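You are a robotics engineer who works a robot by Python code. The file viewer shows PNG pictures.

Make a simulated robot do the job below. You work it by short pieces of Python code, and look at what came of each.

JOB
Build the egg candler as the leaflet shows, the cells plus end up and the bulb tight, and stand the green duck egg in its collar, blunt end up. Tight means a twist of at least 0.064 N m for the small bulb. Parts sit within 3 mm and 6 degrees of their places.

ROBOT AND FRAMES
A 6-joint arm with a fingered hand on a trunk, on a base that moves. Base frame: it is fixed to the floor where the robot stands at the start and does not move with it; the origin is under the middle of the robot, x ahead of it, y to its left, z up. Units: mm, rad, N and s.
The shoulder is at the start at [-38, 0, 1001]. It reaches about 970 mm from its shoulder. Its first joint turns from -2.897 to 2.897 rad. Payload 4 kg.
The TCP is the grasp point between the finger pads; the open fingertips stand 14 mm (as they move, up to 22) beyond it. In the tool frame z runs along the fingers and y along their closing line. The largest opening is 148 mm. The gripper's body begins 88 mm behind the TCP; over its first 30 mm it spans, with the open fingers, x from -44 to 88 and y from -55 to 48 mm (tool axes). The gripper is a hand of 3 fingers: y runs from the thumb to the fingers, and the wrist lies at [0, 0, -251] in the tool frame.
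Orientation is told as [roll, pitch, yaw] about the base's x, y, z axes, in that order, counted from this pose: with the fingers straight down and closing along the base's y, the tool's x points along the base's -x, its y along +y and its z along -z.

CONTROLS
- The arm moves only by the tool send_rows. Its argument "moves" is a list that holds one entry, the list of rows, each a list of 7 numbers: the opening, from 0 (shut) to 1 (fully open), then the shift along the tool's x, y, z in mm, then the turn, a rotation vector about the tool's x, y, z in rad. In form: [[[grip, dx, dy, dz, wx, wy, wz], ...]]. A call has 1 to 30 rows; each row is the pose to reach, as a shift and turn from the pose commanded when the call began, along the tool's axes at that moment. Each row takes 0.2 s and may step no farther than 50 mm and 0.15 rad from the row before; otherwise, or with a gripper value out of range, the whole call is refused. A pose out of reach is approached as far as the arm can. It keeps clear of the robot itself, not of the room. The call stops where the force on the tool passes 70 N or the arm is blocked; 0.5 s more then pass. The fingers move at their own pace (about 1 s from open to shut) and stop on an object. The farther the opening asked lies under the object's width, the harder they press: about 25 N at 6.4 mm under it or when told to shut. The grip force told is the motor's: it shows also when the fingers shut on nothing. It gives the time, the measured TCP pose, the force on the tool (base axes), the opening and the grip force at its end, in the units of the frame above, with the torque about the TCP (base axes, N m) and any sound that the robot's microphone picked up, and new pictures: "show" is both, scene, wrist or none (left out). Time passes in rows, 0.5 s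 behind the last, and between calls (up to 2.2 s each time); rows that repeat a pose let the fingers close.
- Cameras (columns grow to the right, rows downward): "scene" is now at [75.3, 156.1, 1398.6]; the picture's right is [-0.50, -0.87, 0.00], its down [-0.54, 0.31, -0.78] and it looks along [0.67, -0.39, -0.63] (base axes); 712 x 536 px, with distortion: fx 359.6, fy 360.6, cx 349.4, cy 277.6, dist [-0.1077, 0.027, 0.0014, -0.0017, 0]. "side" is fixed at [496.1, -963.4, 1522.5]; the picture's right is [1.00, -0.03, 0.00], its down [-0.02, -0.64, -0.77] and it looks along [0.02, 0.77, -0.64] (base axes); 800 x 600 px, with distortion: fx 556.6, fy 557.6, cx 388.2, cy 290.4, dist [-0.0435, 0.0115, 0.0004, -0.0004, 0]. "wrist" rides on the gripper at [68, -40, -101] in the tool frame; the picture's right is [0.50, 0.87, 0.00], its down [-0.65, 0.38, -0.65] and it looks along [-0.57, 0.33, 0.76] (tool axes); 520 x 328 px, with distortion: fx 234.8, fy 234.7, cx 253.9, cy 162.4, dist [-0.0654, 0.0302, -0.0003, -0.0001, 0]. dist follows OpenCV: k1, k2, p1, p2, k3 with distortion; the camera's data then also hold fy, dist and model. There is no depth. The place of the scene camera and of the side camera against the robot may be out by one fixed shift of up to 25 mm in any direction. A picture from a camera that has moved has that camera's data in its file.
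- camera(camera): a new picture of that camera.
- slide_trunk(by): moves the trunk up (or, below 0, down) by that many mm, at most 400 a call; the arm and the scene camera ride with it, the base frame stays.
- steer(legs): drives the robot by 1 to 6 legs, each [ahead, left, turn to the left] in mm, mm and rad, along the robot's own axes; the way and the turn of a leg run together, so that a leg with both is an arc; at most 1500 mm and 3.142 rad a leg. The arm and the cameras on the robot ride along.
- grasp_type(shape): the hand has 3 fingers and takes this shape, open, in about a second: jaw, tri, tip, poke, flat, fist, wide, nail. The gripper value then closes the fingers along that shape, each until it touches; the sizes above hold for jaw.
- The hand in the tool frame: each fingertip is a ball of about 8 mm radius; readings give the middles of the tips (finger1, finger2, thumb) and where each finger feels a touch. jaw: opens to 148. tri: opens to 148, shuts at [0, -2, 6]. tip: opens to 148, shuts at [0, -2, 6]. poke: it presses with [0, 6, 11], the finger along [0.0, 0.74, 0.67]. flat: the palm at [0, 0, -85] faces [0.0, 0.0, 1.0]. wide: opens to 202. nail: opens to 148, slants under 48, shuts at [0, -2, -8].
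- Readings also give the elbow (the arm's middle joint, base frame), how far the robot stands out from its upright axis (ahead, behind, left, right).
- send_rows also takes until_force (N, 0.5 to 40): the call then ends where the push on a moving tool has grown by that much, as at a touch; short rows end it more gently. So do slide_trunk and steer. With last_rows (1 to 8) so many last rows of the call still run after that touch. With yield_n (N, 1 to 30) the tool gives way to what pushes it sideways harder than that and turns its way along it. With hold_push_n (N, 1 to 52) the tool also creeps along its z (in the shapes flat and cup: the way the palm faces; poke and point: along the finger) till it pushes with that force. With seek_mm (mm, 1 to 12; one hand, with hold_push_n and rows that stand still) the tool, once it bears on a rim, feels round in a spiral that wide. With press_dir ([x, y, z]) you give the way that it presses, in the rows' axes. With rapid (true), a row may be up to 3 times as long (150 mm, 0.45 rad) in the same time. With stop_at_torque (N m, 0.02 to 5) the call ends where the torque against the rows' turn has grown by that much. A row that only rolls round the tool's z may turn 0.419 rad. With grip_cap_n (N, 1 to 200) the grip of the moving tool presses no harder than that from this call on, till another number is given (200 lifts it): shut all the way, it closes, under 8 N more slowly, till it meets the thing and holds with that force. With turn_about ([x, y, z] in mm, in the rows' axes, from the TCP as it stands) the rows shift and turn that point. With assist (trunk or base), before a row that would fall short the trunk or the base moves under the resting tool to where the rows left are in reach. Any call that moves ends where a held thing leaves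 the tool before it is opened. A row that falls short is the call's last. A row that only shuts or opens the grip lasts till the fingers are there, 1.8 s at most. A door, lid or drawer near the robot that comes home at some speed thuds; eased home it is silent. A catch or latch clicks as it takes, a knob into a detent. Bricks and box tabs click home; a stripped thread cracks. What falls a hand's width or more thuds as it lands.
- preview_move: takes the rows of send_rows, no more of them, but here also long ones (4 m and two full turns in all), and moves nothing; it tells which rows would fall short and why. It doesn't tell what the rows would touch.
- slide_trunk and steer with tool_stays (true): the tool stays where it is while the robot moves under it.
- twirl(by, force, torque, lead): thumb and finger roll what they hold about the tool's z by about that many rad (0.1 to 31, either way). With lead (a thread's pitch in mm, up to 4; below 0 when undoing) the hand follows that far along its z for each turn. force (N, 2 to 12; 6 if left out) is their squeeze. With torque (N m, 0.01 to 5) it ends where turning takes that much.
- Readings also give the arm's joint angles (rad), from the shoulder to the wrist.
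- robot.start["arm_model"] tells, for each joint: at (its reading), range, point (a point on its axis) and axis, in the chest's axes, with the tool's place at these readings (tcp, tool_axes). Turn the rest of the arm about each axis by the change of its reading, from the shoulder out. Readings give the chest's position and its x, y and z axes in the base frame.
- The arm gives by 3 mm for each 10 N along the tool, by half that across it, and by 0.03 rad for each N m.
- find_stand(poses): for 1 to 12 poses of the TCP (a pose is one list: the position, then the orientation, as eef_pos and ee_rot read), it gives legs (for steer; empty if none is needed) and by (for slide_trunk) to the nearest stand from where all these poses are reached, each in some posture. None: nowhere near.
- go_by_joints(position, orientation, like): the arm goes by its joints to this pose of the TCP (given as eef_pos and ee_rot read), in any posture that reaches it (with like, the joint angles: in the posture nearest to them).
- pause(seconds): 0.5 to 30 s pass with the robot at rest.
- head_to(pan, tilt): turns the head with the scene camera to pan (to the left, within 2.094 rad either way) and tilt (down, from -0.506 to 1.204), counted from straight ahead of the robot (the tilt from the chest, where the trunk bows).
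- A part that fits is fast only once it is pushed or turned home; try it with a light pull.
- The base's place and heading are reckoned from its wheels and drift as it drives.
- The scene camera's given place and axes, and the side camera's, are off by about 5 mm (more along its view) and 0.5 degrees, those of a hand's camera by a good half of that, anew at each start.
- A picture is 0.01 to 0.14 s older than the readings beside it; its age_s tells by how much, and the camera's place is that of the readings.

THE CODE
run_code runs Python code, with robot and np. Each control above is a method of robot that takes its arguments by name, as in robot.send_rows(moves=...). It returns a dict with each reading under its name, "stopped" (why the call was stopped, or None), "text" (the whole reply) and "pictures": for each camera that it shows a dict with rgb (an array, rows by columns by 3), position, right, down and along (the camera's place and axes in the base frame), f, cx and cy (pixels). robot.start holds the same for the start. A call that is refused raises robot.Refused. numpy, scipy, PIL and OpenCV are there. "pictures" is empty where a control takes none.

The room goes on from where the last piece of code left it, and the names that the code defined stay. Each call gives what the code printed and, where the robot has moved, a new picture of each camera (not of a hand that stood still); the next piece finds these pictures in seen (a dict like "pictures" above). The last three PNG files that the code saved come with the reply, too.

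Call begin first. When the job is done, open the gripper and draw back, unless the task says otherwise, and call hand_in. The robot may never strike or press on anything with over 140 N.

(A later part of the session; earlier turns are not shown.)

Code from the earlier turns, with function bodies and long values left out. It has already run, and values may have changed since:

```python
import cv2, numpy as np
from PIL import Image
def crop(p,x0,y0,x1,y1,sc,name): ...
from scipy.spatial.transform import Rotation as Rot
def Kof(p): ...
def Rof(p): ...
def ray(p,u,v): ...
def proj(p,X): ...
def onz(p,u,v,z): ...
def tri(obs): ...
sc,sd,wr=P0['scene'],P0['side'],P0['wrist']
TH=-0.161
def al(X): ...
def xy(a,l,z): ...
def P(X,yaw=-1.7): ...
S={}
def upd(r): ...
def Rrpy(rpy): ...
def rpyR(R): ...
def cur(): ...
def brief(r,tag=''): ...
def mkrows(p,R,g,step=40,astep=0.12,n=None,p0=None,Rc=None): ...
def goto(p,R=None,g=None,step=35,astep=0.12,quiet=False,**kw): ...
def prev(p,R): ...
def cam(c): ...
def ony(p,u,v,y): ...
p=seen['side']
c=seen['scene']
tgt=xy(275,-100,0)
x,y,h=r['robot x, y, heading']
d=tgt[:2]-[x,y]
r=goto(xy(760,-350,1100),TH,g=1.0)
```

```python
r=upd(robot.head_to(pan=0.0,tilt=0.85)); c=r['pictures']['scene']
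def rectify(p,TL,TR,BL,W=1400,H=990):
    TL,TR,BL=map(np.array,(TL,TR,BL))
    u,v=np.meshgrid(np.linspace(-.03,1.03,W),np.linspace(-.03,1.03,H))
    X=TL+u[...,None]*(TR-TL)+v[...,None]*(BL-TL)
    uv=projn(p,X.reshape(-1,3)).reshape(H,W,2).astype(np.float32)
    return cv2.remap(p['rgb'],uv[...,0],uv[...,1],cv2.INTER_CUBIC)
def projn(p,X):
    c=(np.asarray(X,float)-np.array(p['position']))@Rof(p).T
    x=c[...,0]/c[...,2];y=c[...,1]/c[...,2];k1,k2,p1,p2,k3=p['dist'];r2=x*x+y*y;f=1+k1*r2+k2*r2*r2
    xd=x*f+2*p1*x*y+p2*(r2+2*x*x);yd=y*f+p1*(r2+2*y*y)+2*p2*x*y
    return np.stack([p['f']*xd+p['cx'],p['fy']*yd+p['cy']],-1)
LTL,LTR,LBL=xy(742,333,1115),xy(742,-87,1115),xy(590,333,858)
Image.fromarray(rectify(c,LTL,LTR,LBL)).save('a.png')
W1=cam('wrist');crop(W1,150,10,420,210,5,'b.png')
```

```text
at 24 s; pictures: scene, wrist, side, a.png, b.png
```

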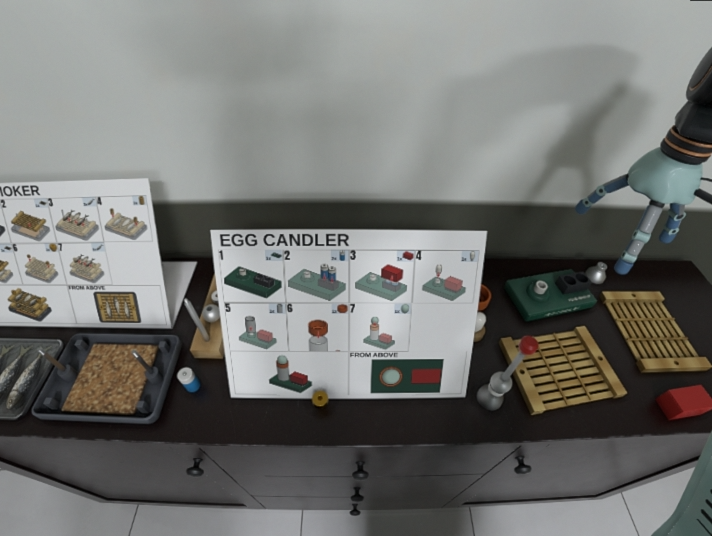

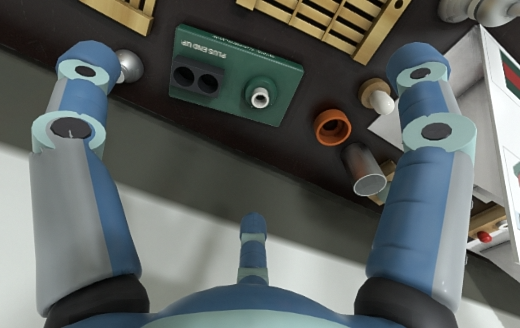

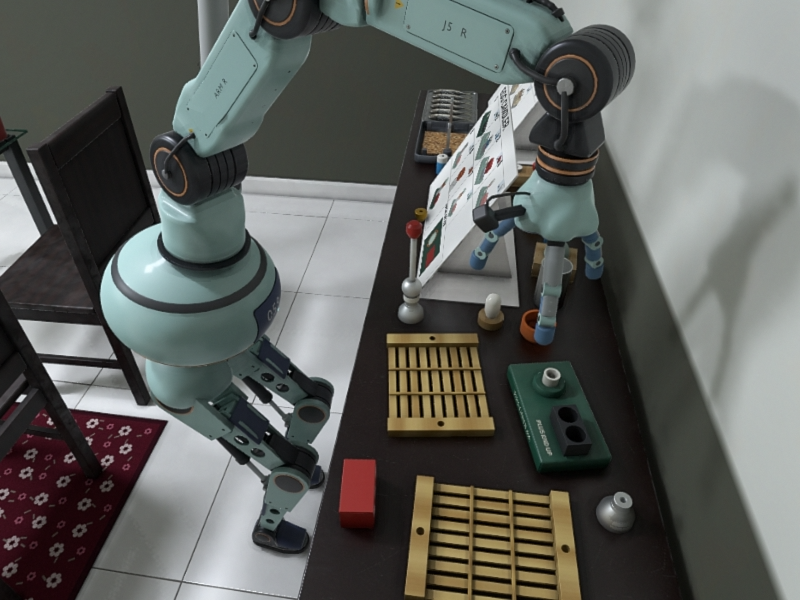

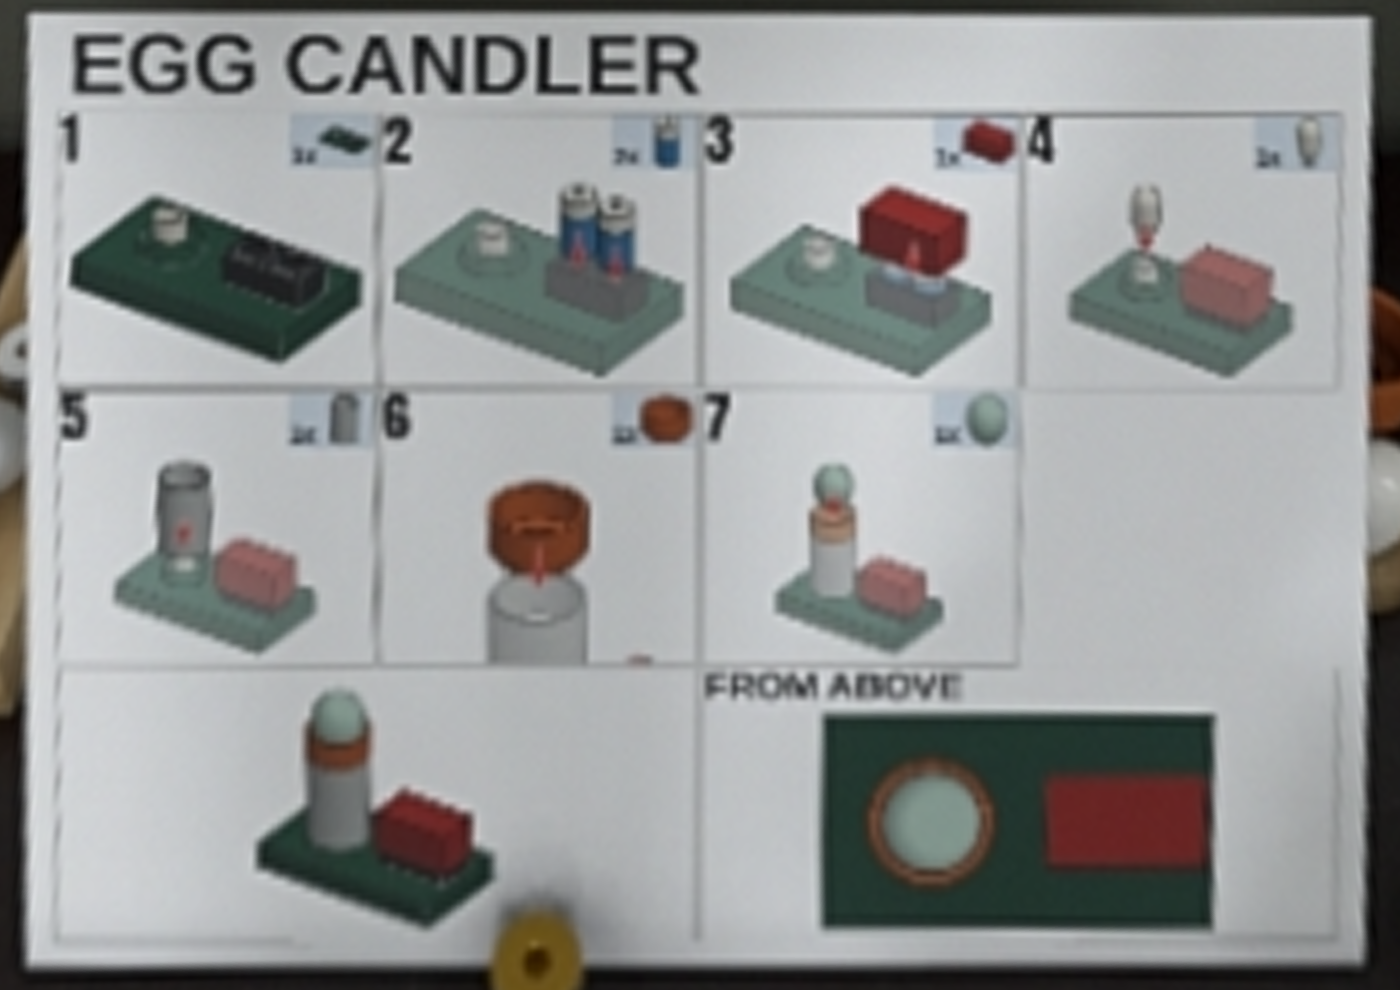

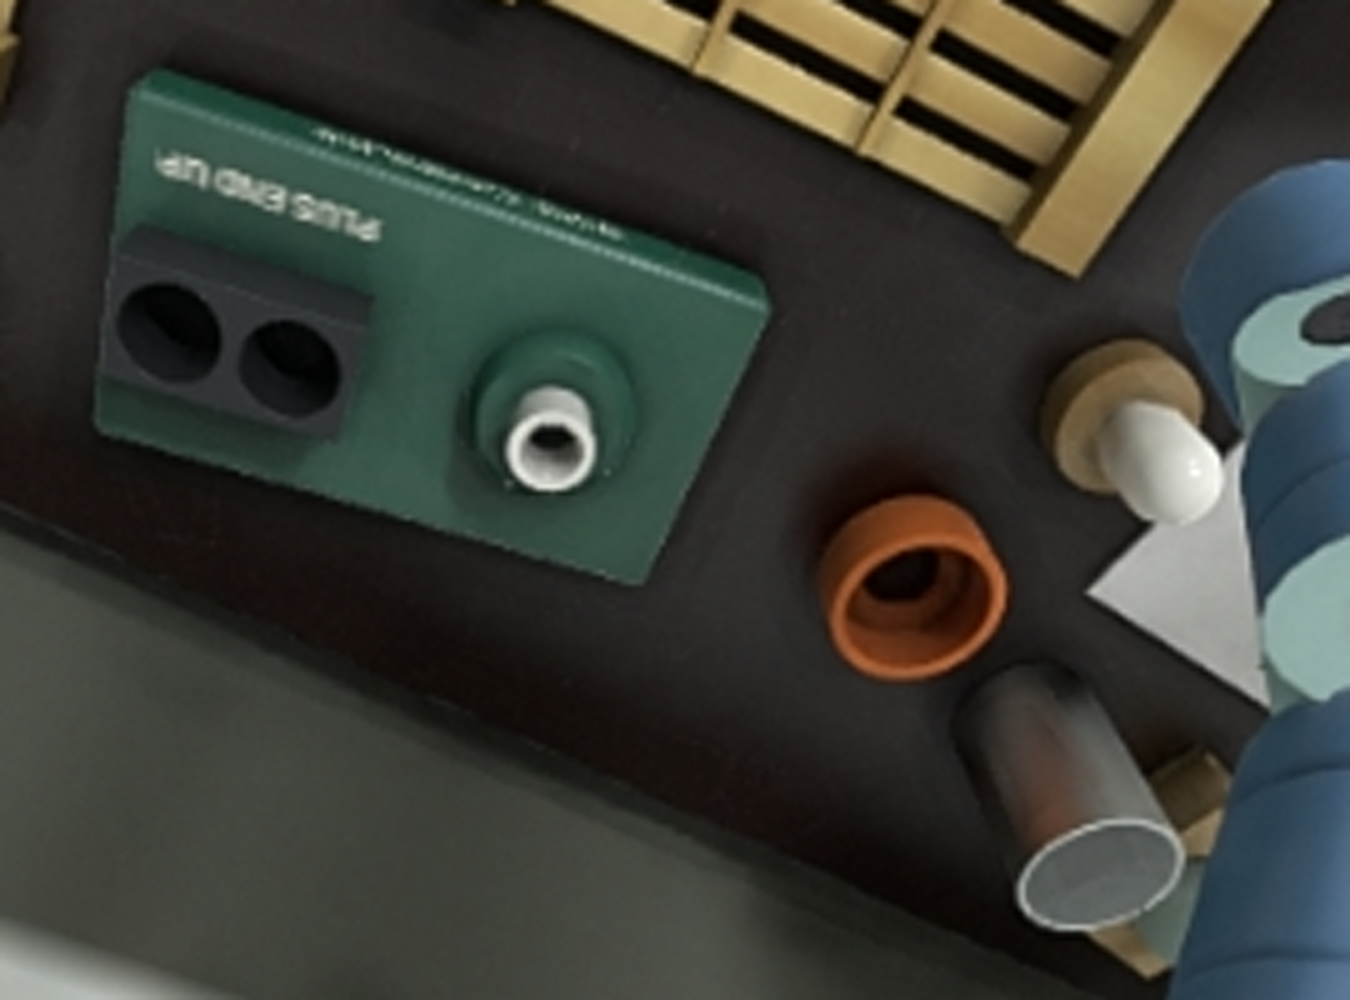

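```python
V={}
def snap(name):
    p=dict(cam('wrist')); p['tcp'],p['R']=cur(); p['tips']=np.array(S['fingertips']); V[name]=p; return p
def mosaic(names,fn,sc=2,cols=2,box=None):
    ims=[]
    for n in names:
        im=V[n]['rgb'] if isinstance(n,str) else n
        if box: im=im[box[1]:box[3],box[0]:box[2]]
        im=cv2.resize(im,None,fx=sc,fy=sc,interpolation=cv2.INTER_CUBIC)
        if isinstance(n,str): cv2.putText(im,n,(5,20),0,0.7,(255,255,0),2)
        ims.append(im)
    while len(ims)%cols: ims.append(np.zeros_like(ims[0]))
    Image.fromarray(np.vstack([np.hstack(ims[i:i+cols]) for i in range(0,len(ims),cols)])).save(fn)
print(onz(W1,260,99,905),onz(W1,208,84,905),onz(W1,184,77,905))
Xs=onz(W1,260,99,905)
for i,yaw in enumerate([-0.161,-1.2,-2.25,-3.3,-4.35]):
    goto([Xs[0],Xs[1],965],yaw,astep=0.14); upd(robot.pause(seconds=0.5)); snap('s%d'%i)
mosaic(['s%d'%i for i in range(5)],'a.png',sc=1.5)
```

```text
[ 752.76 -436.41  905.  ] [ 756.97 -507.94  905.  ] [ 758.55 -539.28  905.  ]
 pos [753.0, -438.0, 963.9] al [ 813.48 -311.63  963.9 ] rot [-0.001, 0.0, -0.161] F [-0.8, -0.4, -0.4] M [-0.02, -0.02, 0.02] w 147.6 gf 0.1 stop None
    joints allow a turn about the tool's z of: [4.887, -1.047] | stops so far: 1
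 pos [753.0, -436.2, 963.9] al [ 813.19 -309.85  963.9 ] rot [0.004, 0.002, -1.205] F [-0.7, 0.0, 0.3] M [0.0, -0.03, 0.02] w 147.6 gf 0.0 stop None
    joints allow a turn about the tool's z of: [3.84, -2.094] | stops so far: 1
 pos [753.0, -436.3, 964.1] al [ 813.2  -309.95  964.1 ] rot [-0.001, -0.008, -2.25] F [0.5, -0.6, -0.2] M [-0.03, -0.02, 0.03] w 147.6 gf 0.1 stop None
    joints allow a turn about the tool's z of: [2.793, -3.142] | stops so far: 1
 pos [753.3, -436.5, 966.2] al [ 813.53 -310.1   966.2 ] rot [-0.007, -0.002, 2.975] F [-0.2, 0.6, -0.1] M [0.03, 0.0, 0.02] w 147.6 gf 0.2 stop None
    joints allow a turn about the tool's z of: [1.745, -4.189] | stops so far: 1
 pos [751.8, -436.7, 964.4] al [ 812.08 -310.53  964.4 ] rot [-0.002, 0.001, 1.93] F [0.4, 0.0, 0.1] M [0.02, -0.01, 0.03] w 147.6 gf 0.1 stop None
    joints allow a turn about the tool's z of: [0.698, -5.236] | stops so far: 1
at 36 s; pictures: scene, wrist, side, a.png
```

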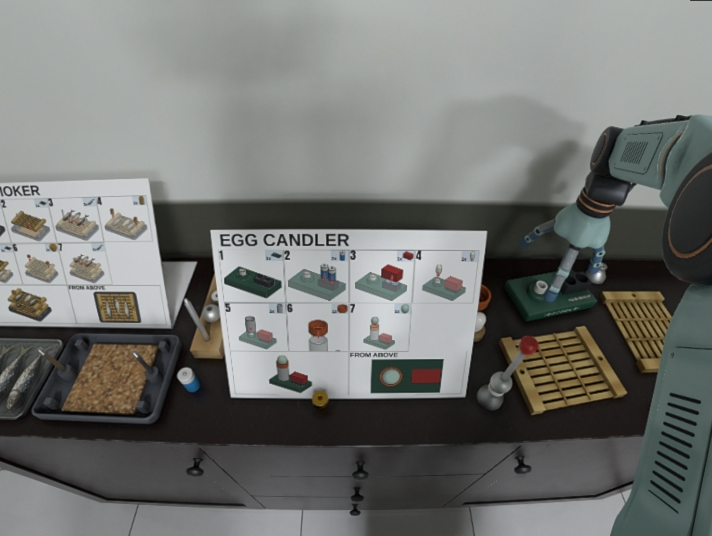

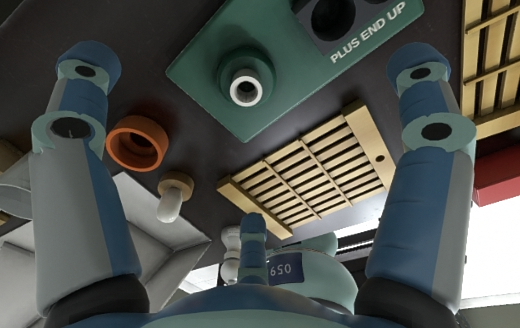

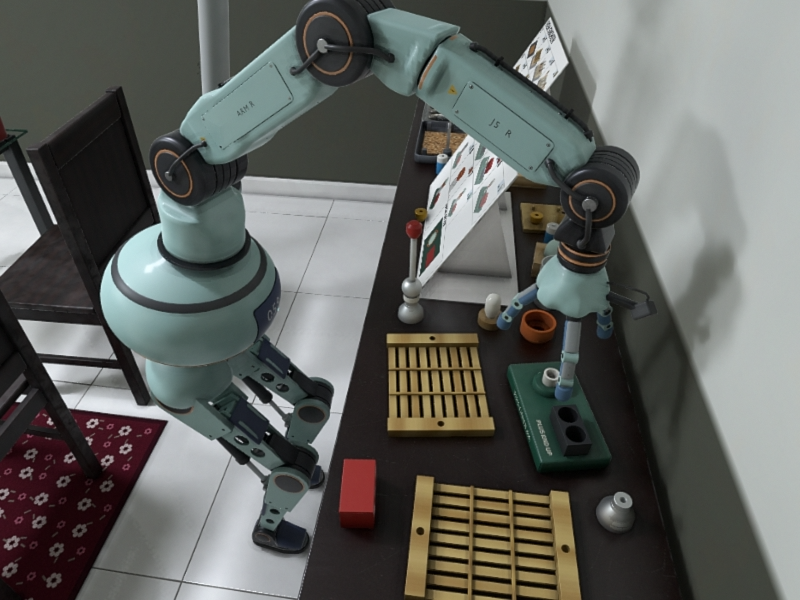

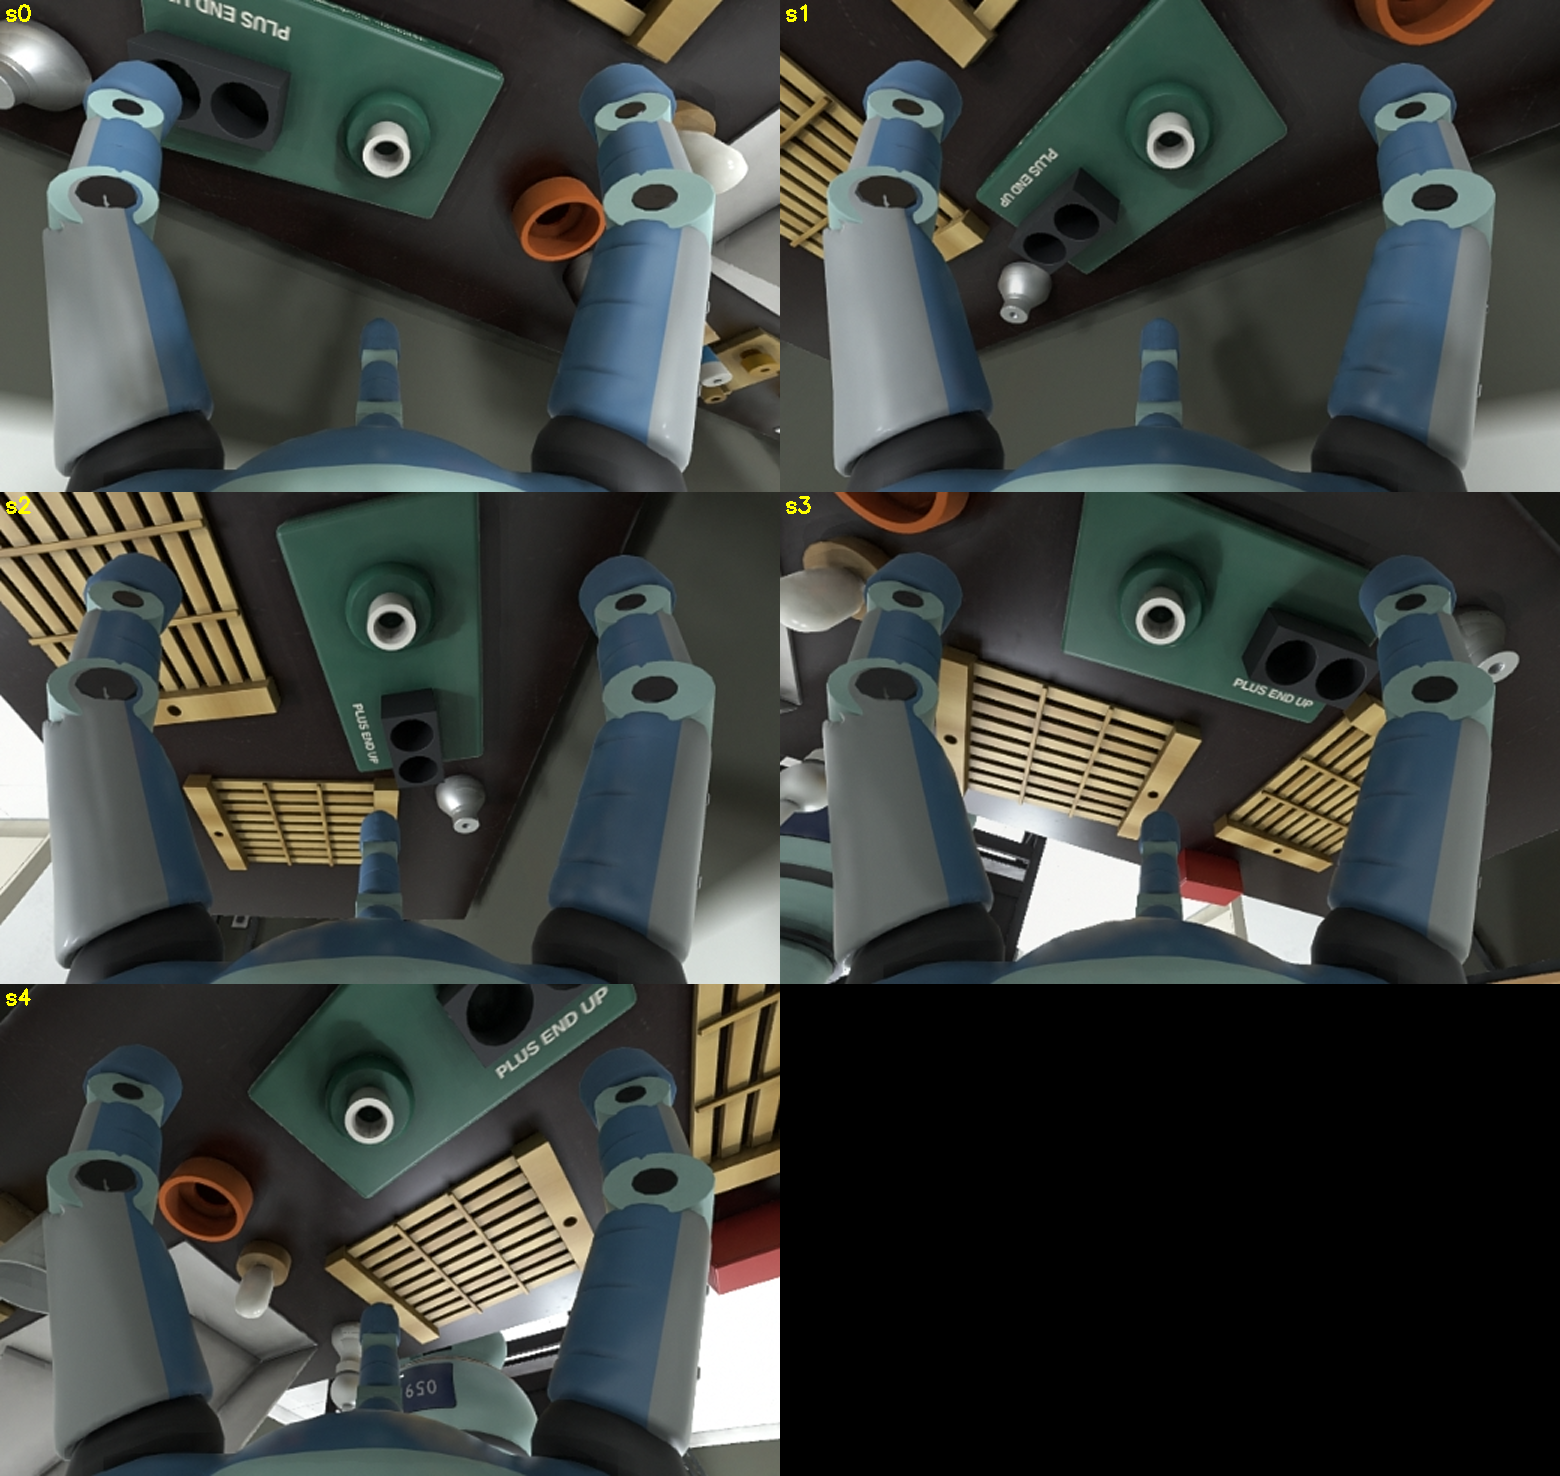

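```python
goto(xy(760,-310,1000)); upd(robot.pause(seconds=0.5)); snap('s5')
goto(xy(760,-330,1000),-3.0,astep=0.14); upd(robot.pause(seconds=0.5)); snap('s6')
goto(xy(800,-380,960),-1.7,astep=0.14); upd(robot.pause(seconds=0.5)); snap('s7')
goto(xy(815,-395,950),-0.68,astep=0.14); upd(robot.pause(seconds=0.5)); snap('s8')
goto(xy(815,-395,950),0.3,astep=0.14); upd(robot.pause(seconds=0.5)); snap('s9')
goto(xy(800,-330,1040),-0.68,astep=0.14); upd(robot.pause(seconds=0.5)); snap('s10')
mosaic(['s%d'%i for i in range(5,11)],'a.png',sc=1.5)
for n in ['s0','s3','s9']:
    p=V[n];print(p['R'].T@(p['position']-p['tcp']),(p['R'].T@Rof(p).T).T.round(4).tolist())
```

```text
pos [700.6, -426.6, 1000.4] al [ 759.93 -308.77 1000.4 ] rot [-0.005, 0.006, 1.932] F [0.1, 0.2, 0.7] M [0.04, 0.02, 0.0] w 147.6 gf 0.0 stop None
    joints allow a turn about the tool's z of: [0.698, -5.061] | stops so far: 1
 pos [697.7, -448.0, 1001.1] al [ 760.49 -330.36 1001.1 ] rot [0.006, 0.004, -2.998] F [-0.3, 0.8, -0.6] M [0.02, -0.02, -0.01] w 147.6 gf 0.1 stop None
    joints allow a turn about the tool's z of: [2.094, -3.665] | stops so far: 1
 pos [729.2, -503.7, 958.6] al [ 800.52 -380.29  958.6 ] rot [0.002, 0.0, -1.696] F [-0.5, -0.5, 0.3] M [-0.01, 0.0, 0.03] w 147.6 gf 0.1 stop None
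    joints allow a turn about the tool's z of: [3.491, -2.443] | stops so far: 1
 pos [739.5, -520.9, 950.1] al [ 813.44 -395.62  950.1 ] rot [0.004, 0.009, -0.682] F [0.5, 0.6, 0.3] M [-0.01, -0.03, -0.05] w 147.6 gf 0.0 stop None
    joints allow a turn about the tool's z of: [4.538, -1.396] | stops so far: 1
 pos [741.7, -520.3, 949.3] al [ 815.51 -394.67  949.3 ] rot [-0.001, 0.0, 0.302] F [-0.2, 0.7, 0.0] M [0.01, 0.03, -0.03] w 147.6 gf 0.0 stop None
    joints allow a turn about the tool's z of: [5.411, -0.349] | stops so far: 1
 pos [737.5, -454.2, 1039.1] al [ 800.77 -330.1  1039.1 ] rot [-0.003, -0.004, -0.682] F [0.0, -0.2, 1.0] M [0.01, -0.01, 0.01] w 147.6 gf 0.0 stop None
    joints allow a turn about the tool's z of: [4.363, -1.396] | stops so far: 1
[  68.99  -40.68 -100.66] [[0.5009, 0.8655, -0.0007], [-0.6551, 0.3786, -0.6539], [-0.5656, 0.328, 0.7566]]
[  68.73  -39.66 -100.84] [[0.4992, 0.8665, -0.0001], [-0.6562, 0.378, -0.6531], [-0.5659, 0.3261, 0.7573]]
[  68.33  -41.86 -101.26] [[0.4995, 0.8663, 0.0014], [-0.6552, 0.3788, -0.6536], [-0.5667, 0.3256, 0.7568]]
at 50 s; pictures: scene, wrist, side, a.png
```

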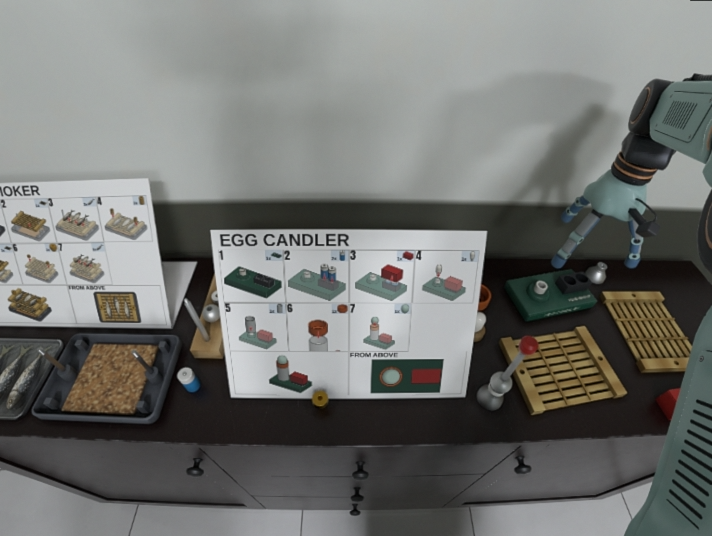

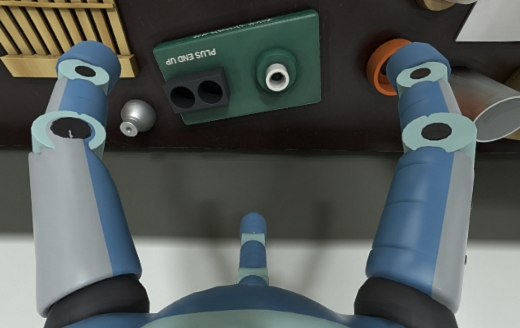

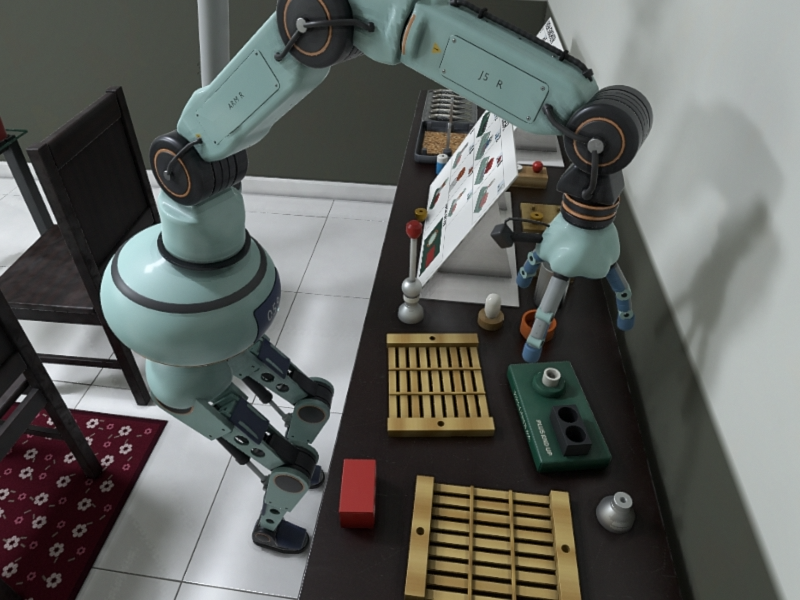

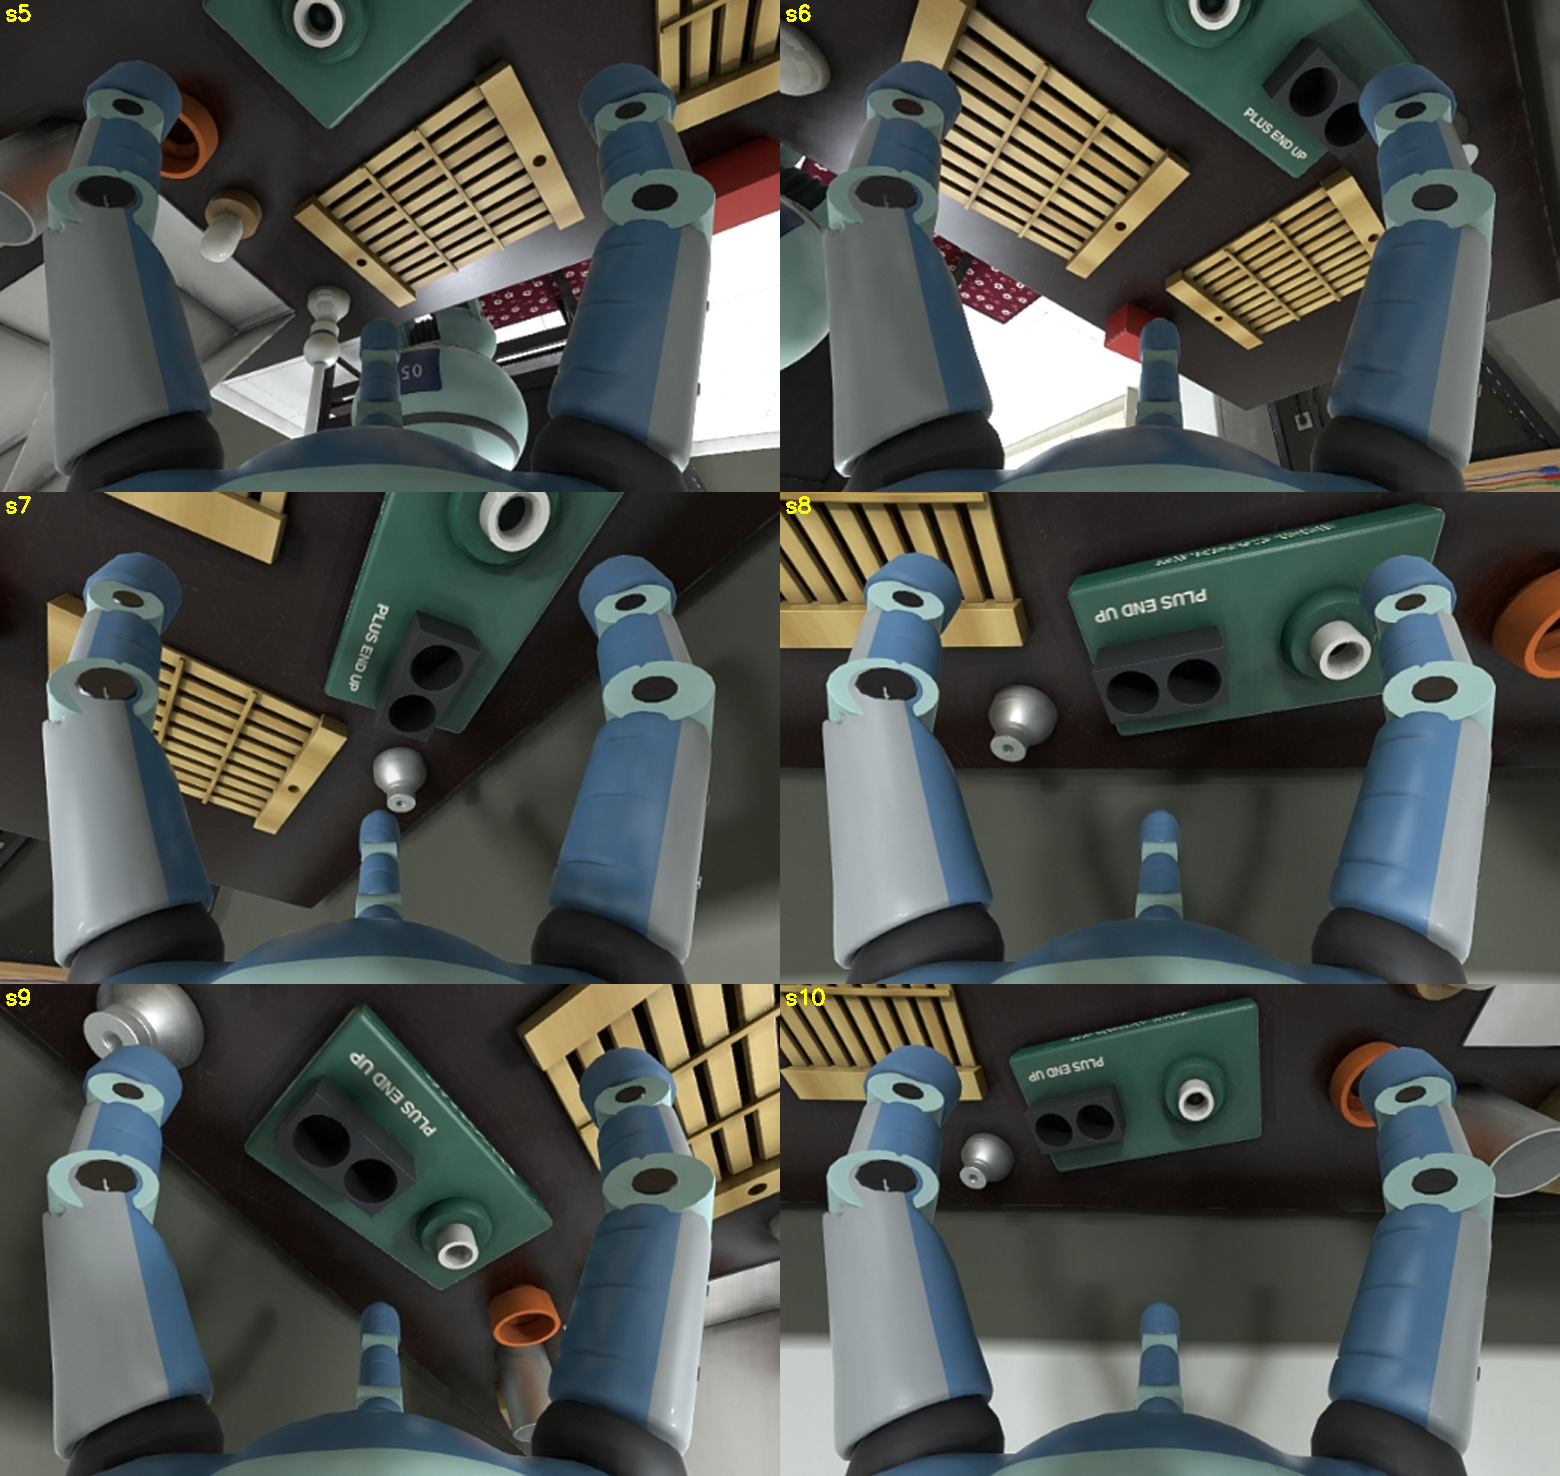

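```python
from scipy.optimize import least_squares
from scipy.ndimage import map_coordinates, gaussian_filter
def m2(n,i,u,v): # mosaic coords -> image coords
    return (V[n],(u-(780 if i%2 else 0)+.5)/1.5-.5,(v-492*(i//2)+.5)/1.5-.5)
ix={'s0':0,'s1':1,'s2':2,'s3':3,'s4':4,'s5':0,'s6':1,'s7':2,'s8':3,'s9':4,'s10':5}
obs=dict(
 sock=dict(s0=(386,155),s1=(1171,148),s2=(391,627),s3=(1159,621),s4=(369,1120),s5=(318,19),s7=(515,519),s8=(1344,656),s9=(458,1253),s10=(1196,1104)),
 h1=dict(s0=(240,111),s1=(1076,222),s2=(413,735),s3=(1291,662),s4=(499,1014),s6=(1314,94),s7=(437,667),s8=(1194,682),s9=(369,1181),s10=(1095,1121)),
 h2=dict(s1=(1045,248),s2=(417,768),s3=(1339,680),s7=(412,713),s8=(1133,693),s9=(321,1139),s10=(1053,1130)),
 g1=dict(s2=(174,710),s3=(950,738),s5=(362,263)),
 g2=dict(s3=(1153,794),s4=(570,1222),s5=(539,160),s6=(1121,226)),
 g3=dict(s2=(218,834),s3=(1277,851),s6=(1218,319)),
 kn=dict(s1=(1015,316),s2=(466,825),s3=(1498,667),s7=(401,803),s8=(1009,748),s10=(974,1177)))
F={}
for k,o in obs.items():
    F[k],e=tri([m2(n,ix[n],*uv) for n,uv in o.items()]);print(k,F[k],e)
```

```text
sock [ 758.67 -433.14  893.85] [1.6  0.48 1.06 1.05 0.54 1.25 0.19 2.72 0.68 0.65]
h1 [ 761.94 -508.82  893.4 ] [1.75 1.2  1.1  1.55 1.67 2.23 1.33 2.23 1.76 2.25]
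h2 [ 763.23 -541.39  892.87] [0.72 0.83 0.85 0.67 1.84 1.63 1.18]
g1 [ 706.33 -391.52  989.18] [12.87 34.41 24.92]
g2 [ 587.57 -490.47  857.31] [1.44 1.93 0.61 1.27]
g3 [ 542.16 -653.51  855.16] [1.34 0.21 1.13]
kn [ 800.23 -633.41  881.33] [0.21 1.31 3.15 0.41 1.45 2.82]
at 50 s; pictures: none, as the robot has not moved
```

```python
CAL={'x':np.zeros(6),'mode':'cam'}
CT0=np.array([68.4,-40.3,-100.9]); CR0=np.array([[0.5,0.866,0],[-0.6551,0.3783,-0.654],[-0.5664,0.327,0.7565]])
u_,_,v_=np.linalg.svd(CR0);CR0=u_@v_
def cal(p,x=None,mode=None):
    if isinstance(p,str): p=V[p]
    x=CAL['x'] if x is None else x; mode=mode or CAL['mode']
    if mode=='cam': Rc=Rof(p);pos=np.array(p['position'],float)
    else: Rc=CR0@p['R'].T;pos=p['tcp']+p['R']@CT0
    q=dict(p); q['position']=pos+Rc.T@x[:3]; Rn=Rot.from_rotvec(x[3:6]).as_matrix()@Rc
    q['right'],q['down'],q['along']=Rn; return q
def circ(c,r,t): return np.stack([c[0]+r*np.cos(t),c[1]+r*np.sin(t),c[2]+0*t],-1)
FM=np.zeros((328,520),np.uint8)
cv2.fillPoly(FM,[np.array([(52,50),(80,36),(110,40),(126,60),(122,85),(112,100),(112,150),(130,210),(152,290),(232,282),(234,215),(254,207),(273,215),(274,282),(352,290),(366,240),(394,150),(396,110),(382,65),(395,40),(430,36),(455,55),(460,110),(481,125),(478,230),(466,328),(30,328),(26,130),(48,105)])],1)
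def edges(p,c,r,pol,n=48,w=2.5,side=None,ch=None,thr=1.5,mask=FM):
    q=cal(p);im=q['rgb'].astype(float); im=im.mean(2) if ch is None else im@np.array(ch,float); im=gaussian_filter(im,0.6)
    t=np.linspace(0,2*np.pi,n,endpoint=False)
    if side is not None:
        d=np.array(c[:2])-q['position'][:2];a0=np.arctan2(d[1],d[0])+(0 if side[0]=='far' else np.pi);t=a0+np.linspace(-side[1],side[1],n)
    a=projn(q,circ(c,r,t));tg=projn(q,circ(c,r,t+.01))-a;nn=np.stack([tg[:,1],-tg[:,0]],-1);nn/=np.linalg.norm(nn,axis=1)[:,None]
    b=projn(q,circ(c,r+.3,t))-a; nn*=np.sign((nn*b).sum(1))[:,None]
    s=np.arange(-w,w+.01,.125);out=[]
    for ai,ni in zip(a,nn):
        if not(3<ai[0]<516 and 3<ai[1]<324) or (mask is not None and mask[int(ai[1]),int(ai[0])]): continue
        pts=ai+s[:,None]*ni;v=map_coordinates(im,[pts[:,1],pts[:,0]],order=3,mode='nearest',prefilter=False);g=np.gradient(v,s)
        g=g*pol if pol else np.abs(g); j=g.argmax()
        if 0<j<len(s)-1 and g[j]>thr: out.append(pts[j])
    return np.array(out).reshape(-1,2)
def undist(p,uv): return cv2.undistortPointsIter(np.array(uv,float).reshape(-1,1,2),Kof(p),np.array(p['dist'],float),None,None,(3,30,1e-9))[:,0]
def cres(q,nrm,c,r):
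    d=np.c_[nrm,np.ones(len(nrm))]@Rof(q);o=q['position'];X=o+d*((c[2]-o[2])/d[:,2])[:,None]
    return np.hypot(X[:,0]-c[0],X[:,1]-c[1])-r
def draw(p,circs=(),pts=(),box=None,sc=4,lines=()):
    q=cal(p) if (isinstance(p,str) or 'tcp' in p) else p
    x0,y0,x1,y1=box if box is not None else (0,0,q['rgb'].shape[1],q['rgb'].shape[0])
    M=np.array([[sc,0,(-x0+.5)*sc-.5],[0,sc,(-y0+.5)*sc-.5]],float)
    im=cv2.warpAffine(q['rgb'],M,(int((x1-x0)*sc),int((y1-y0)*sc)),flags=cv2.INTER_CUBIC)
    T=lambda uv:((np.array(uv)-[x0,y0]+.5)*sc-.5)
    for c,r in circs:
        for u in T(projn(q,circ(c,r,np.linspace(0,6.283,40)))): cv2.circle(im,tuple(np.round(u).astype(int).tolist()),1,(255,0,255),-1)
    for A,B in lines:
        for u in T(projn(q,np.linspace(A,B,16))): cv2.circle(im,tuple(np.round(u).astype(int).tolist()),1,(0,255,255),-1)
    for u in pts: cv2.circle(im,tuple(np.round(T(u)).astype(int).tolist()),1,(255,255,0),-1)
    return im
def boxat(p,X,h=50):
    u=projn(cal(p) if (isinstance(p,str) or 'tcp' in p) else p,np.array(X,float));return (int(u[0]-h),int(u[1]-h),int(u[0]+h),int(u[1]+h))
def tile(ims,fn,cols=4):
    ims=list(ims)
    while len(ims)%cols: ims.append(np.zeros_like(ims[0]))
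    Image.fromarray(np.vstack([np.hstack(ims[i:i+cols]) for i in range(0,len(ims),cols)])).save(fn)
names=['s%d'%i for i in range(11)]
C={'sock':[*F['sock'],12.,7.7],'h1':[*F['h1'],14.],'h2':[*F['h2'],14.]}
def getE(w):
    E=[]
    for n in names:
        for k,ri,pol,side in [('sock',3,-1,('far',1.4)),('sock',4,1,None),('h1',3,1,None),('h2',3,1,None)]:
            if n not in obs[k]: continue
            e=edges(n,C[k][:3],C[k][ri],pol,w=w,side=side,n=32)
            if len(e): E.append((n,k,ri,e,undist(V[n],e)))
    return E
def fit(E,mode):
    def un(x): return {'sock':x[6:11],'h1':x[11:15],'h2':x[15:19]}
    def f(x):
        c=un(x);qs={n:cal(n,x[:6],mode) for n in names}
        return np.concatenate([cres(qs[n],nr,c[k][:3],c[k][ri]) for n,k,ri,e,nr in E]+[x[:3]/3*1.5,x[3:6]/.006*1.5])
    s=least_squares(f,np.r_[CAL['x'],C['sock'],C['h1'],C['h2']],loss='soft_l1',f_scale=.5,x_scale=np.r_[1,1,1,.005,.005,.005,np.ones(13)])
    print(mode,'med',np.median(abs(s.fun)).round(3),'cal',s.x[:3],s.x[3:6]*1000,un(s.x));return s.x[:6],un(s.x)
for w in (4,3,2.5):
    E=getE(w);fit(E,'tcp');CAL['x'],C=fit(E,'cam')
tile([draw(n,[(C['sock'],C['sock'][3]),(C['sock'],C['sock'][4]),(C['h1'],C['h1'][3]),(C['h2'],C['h2'][3])],box=boxat(n,(C['sock'][:3]+C['h1'][:3])/2,80),sc=3) for n in ['s0','s1','s2','s3','s4','s7','s8','s9','s10']],'a.png',3)
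```

```text
tcp med 0.325 cal [0.02 3.07 0.81] [ 2.29 -5.08  4.05] {'sock': array([ 757.88, -433.36,  901.67,   12.21,    8.09]), 'h1': array([ 761.65, -507.04,  900.55,   13.48]), 'h2': array([ 763.34, -538.95,  900.24,   13.46])}
cam med 0.427 cal [  1.4   18.26 -17.32] [-1.28  2.28 12.99] {'sock': array([ 757.79, -433.47,  922.83,   12.51,    8.01]), 'h1': array([ 761.97, -507.77,  922.37,   13.56]), 'h2': array([ 763.94, -539.95,  922.15,   13.51])}
tcp med 0.294 cal [-0.03  3.33  0.54] [ 2.85 -5.32  4.11] {'sock': array([ 757.93, -433.38,  902.52,   12.1 ,    8.26]), 'h1': array([ 761.65, -507.01,  901.13,   13.47]), 'h2': array([ 763.36, -538.9 ,  900.81,   13.44])}
cam med 0.406 cal [  1.39  25.68 -25.83] [-0.7   2.22 13.39] {'sock': array([ 757.86, -433.47,  934.67,   12.39,    8.21]), 'h1': array([ 761.98, -507.72,  933.92,   13.55]), 'h2': array([ 763.99, -539.87,  933.68,   13.48])}
tcp med 0.277 cal [0.08 3.24 0.41] [ 3.48 -4.58  3.69] {'sock': array([ 758.04, -433.43,  902.68,   12.03,    8.38]), 'h1': array([ 761.63, -507.03,  901.17,   13.47]), 'h2': array([ 763.31, -538.93,  900.86,   13.44])}
cam med 0.404 cal [  1.51  27.15 -27.75] [-0.07  3.07 12.83] {'sock': array([ 757.99, -433.55,  937.28,   12.29,    8.36]), 'h1': array([ 761.95, -507.75,  936.35,   13.55]), 'h2': array([ 763.92, -539.9 ,  936.15,   13.49])}
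Traceback (most recent call last):
  File "code13", line 70, in <module>
    tile([draw(n,[(C['sock'],C['sock'][3]),(C['sock'],C['sock'][4]),(C['h1'],C['h1'][3]),(C['h2'],C['h2'][3])],box=boxat(n,(C['sock'][:3]+C['h1'][:3])/2,80),sc=3) for n in ['s0','s1','s2','s3','s4','s7','s8','s9','s10']],'a.png',3)
    ~~~~^^^^^^^^^^^^^^^^^^^^^^^^^^^^^^^^^^^^^^^^^^^^^^^^^^^^^^^^^^^^^^^^^^^^^^^^^^^^^^^^^^^^^^^^^^^^^^^^^^^^^^^^^^^^^^^^^^^^^^^^^^^^^^^^^^^^^^^^^^^^^^^^^^^^^^^^^^^^^^^^^^^^^^^^^^^^^^^^^^^^^^^^^^^^^^^^^^^^^^^^^^^^^^^^^^^^^^^^^^^^^^^
  File "code13", line 50, in tile
    Image.fromarray(np.vstack([np.hstack(ims[i:i+cols]) for i in range(0,len(ims),cols)])).save(fn)
                               ~~~~~~~~~^^^^^^^^^^^^^^^
ValueError: all the input array dimensions except for the concatenation axis must match exactly, but along dimension 0, the array at index 0 has size 480 and the array at index 1 has size 477
at 50 s; pictures: none, as the robot has not moved
```

```python
def boxat(p,X,h=50):
    u=np.round(projn(cal(p) if (isinstance(p,str) or 'tcp' in p) else p,np.array(X,float))).astype(int);return (u[0]-h,u[1]-h,u[0]+h,u[1]+h)
def fit(E,mode):
    def un(x): return {'sock':x[6:11],'h1':x[11:15],'h2':x[15:19]}
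    zt=CR0@np.array([0,0,1.])
    def f(x):
        c=un(x);qs={n:cal(n,x[:6],mode) for n in names}
        return np.concatenate([cres(qs[n],nr,c[k][:3],c[k][ri]) for n,k,ri,e,nr in E]+[x[:3]/3*.45,x[3:6]/.006*.45,[100*(zt@x[:3])]])
    s=least_squares(f,np.r_[CAL['x'],C['sock'],C['h1'],C['h2']],loss='linear',x_scale=np.r_[1,1,1,.005,.005,.005,np.ones(13)])
    print(mode,'med',np.median(abs(s.fun)).round(3),'cal',s.x[:3],s.x[3:6]*1000,un(s.x));return s.x[:6],un(s.x)
CAL['mode']='tcp';CAL['x']=np.zeros(6);C={'sock':np.array([758,-433.4,898,12.,8.2]),'h1':np.array([761.6,-507,897,13.5]),'h2':np.array([763.3,-539,897,13.5])}
CAL['x'],C=fit(E,'tcp')
for w in (2.5,2):
    E=getE(w);fit(E,'cam');CAL['x'],C=fit(E,'tcp')
for n in names:
    En=[e for e in E if e[0]==n]
    if not En: continue
    q=cal(n)
    s=least_squares(lambda d:np.concatenate([cres(q,nr,C[k][:3]+[d[0],d[1],0],C[k][ri]) for _,k,ri,e,nr in En]),[0,0],loss='soft_l1',f_scale=.3)
    p=V[n];print(n,s.x,np.median(abs(s.fun)).round(2),'cam-tcp',p['position']-p['tcp']-p['R']@CT0,Rot.from_matrix(Rof(p).T@CR0@p['R'].T).as_rotvec()*1000)
tile([draw(n,[(C['sock'],C['sock'][3]),(C['sock'],C['sock'][4]),(C['h1'],C['h1'][3]),(C['h2'],C['h2'][3])],box=boxat(n,(C['sock'][:3]+C['h1'][:3])/2,80),sc=3) for n in ['s0','s1','s2','s3','s4','s7','s8','s9','s10']],'a.png',3)
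```

```text
tcp med 0.296 cal [0.04 2.13 1.84] [ 3.37 -5.15  4.5 ] {'sock': array([ 757.93, -433.4 ,  900.84,   12.08,    8.26]), 'h1': array([ 761.66, -506.99,  899.42,   13.46]), 'h2': array([ 763.36, -538.84,  899.1 ,   13.41])}
cam med 0.442 cal [1.07 1.71 1.48] [ 0.49  1.34 11.08] {'sock': array([ 757.97, -433.54,  898.69,   12.27,    8.44]), 'h1': array([ 761.99, -507.83,  897.56,   13.59]), 'h2': array([ 763.86, -539.95,  897.47,   13.56])}
tcp med 0.288 cal [-0.11  1.98  1.71] [ 3.94 -5.53  3.61] {'sock': array([ 757.96, -433.4 ,  900.92,   12.01,    8.31]), 'h1': array([ 761.66, -507.04,  899.31,   13.46]), 'h2': array([ 763.31, -538.93,  899.07,   13.43])}
cam med 0.43 cal [1.18 1.68 1.46] [ 0.42  1.97 10.63] {'sock': array([ 758.06, -433.57,  898.73,   12.22,    8.55]), 'h1': array([ 761.97, -507.85,  897.49,   13.6 ]), 'h2': array([ 763.82, -539.96,  897.36,   13.54])}
tcp med 0.278 cal [-0.    1.98  1.71] [ 3.77 -5.03  3.61] {'sock': array([ 758.03, -433.41,  900.89,   11.98,    8.39]), 'h1': array([ 761.65, -507.05,  899.24,   13.47]), 'h2': array([ 763.3 , -538.93,  898.94,   13.42])}
s0 [0.23 0.24] 0.08 cam-tcp [-0.64 -0.29 -0.24] [0.64 0.46 1.01]
s1 [-0.5  -0.01] 0.23 cam-tcp [1.09 0.97 0.91] [-0.91  2.19 -0.94]
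s2 [-0.21  0.18] 0.2 cam-tcp [ 1.06 -0.58  2.04] [-0.29 -0.47 -2.58]
s3 [ 0.43 -0.08] 0.2 cam-tcp [ 0.22 -0.68 -0.07] [ 0.33 -1.14 -0.93]
s4 [-0.15 -0.34] 0.22 cam-tcp [-0.33 -0.33  0.21] [ 2.42  1.44 -0.56]
s5 [0.13 0.6 ] 0.18 cam-tcp [-2.32  0.41  0.19] [-2.88 -1.13  0.37]
s6 [ 0.16 -0.53] 0.13 cam-tcp [-0.43 -2.14 -1.05] [ 1.13 -2.11 -1.6 ]
s7 [ 0.24 -0.3 ] 0.11 cam-tcp [ 0.72 -0.85  0.1 ] [-0.4   2.3  -2.44]
s8 [-0.12  0.08] 0.16 cam-tcp [0.69 0.28 0.02] [1.19 1.78 0.45]
s9 [-0.08  0.26] 0.12 cam-tcp [ 0.53 -1.47  0.36] [-1.27 -0.64 -0.55]
s10 [ 0.41 -0.38] 0.09 cam-tcp [ 0.85  0.82 -0.1 ] [0.59 1.7  2.17]
at 50 s; pictures: a.png
```

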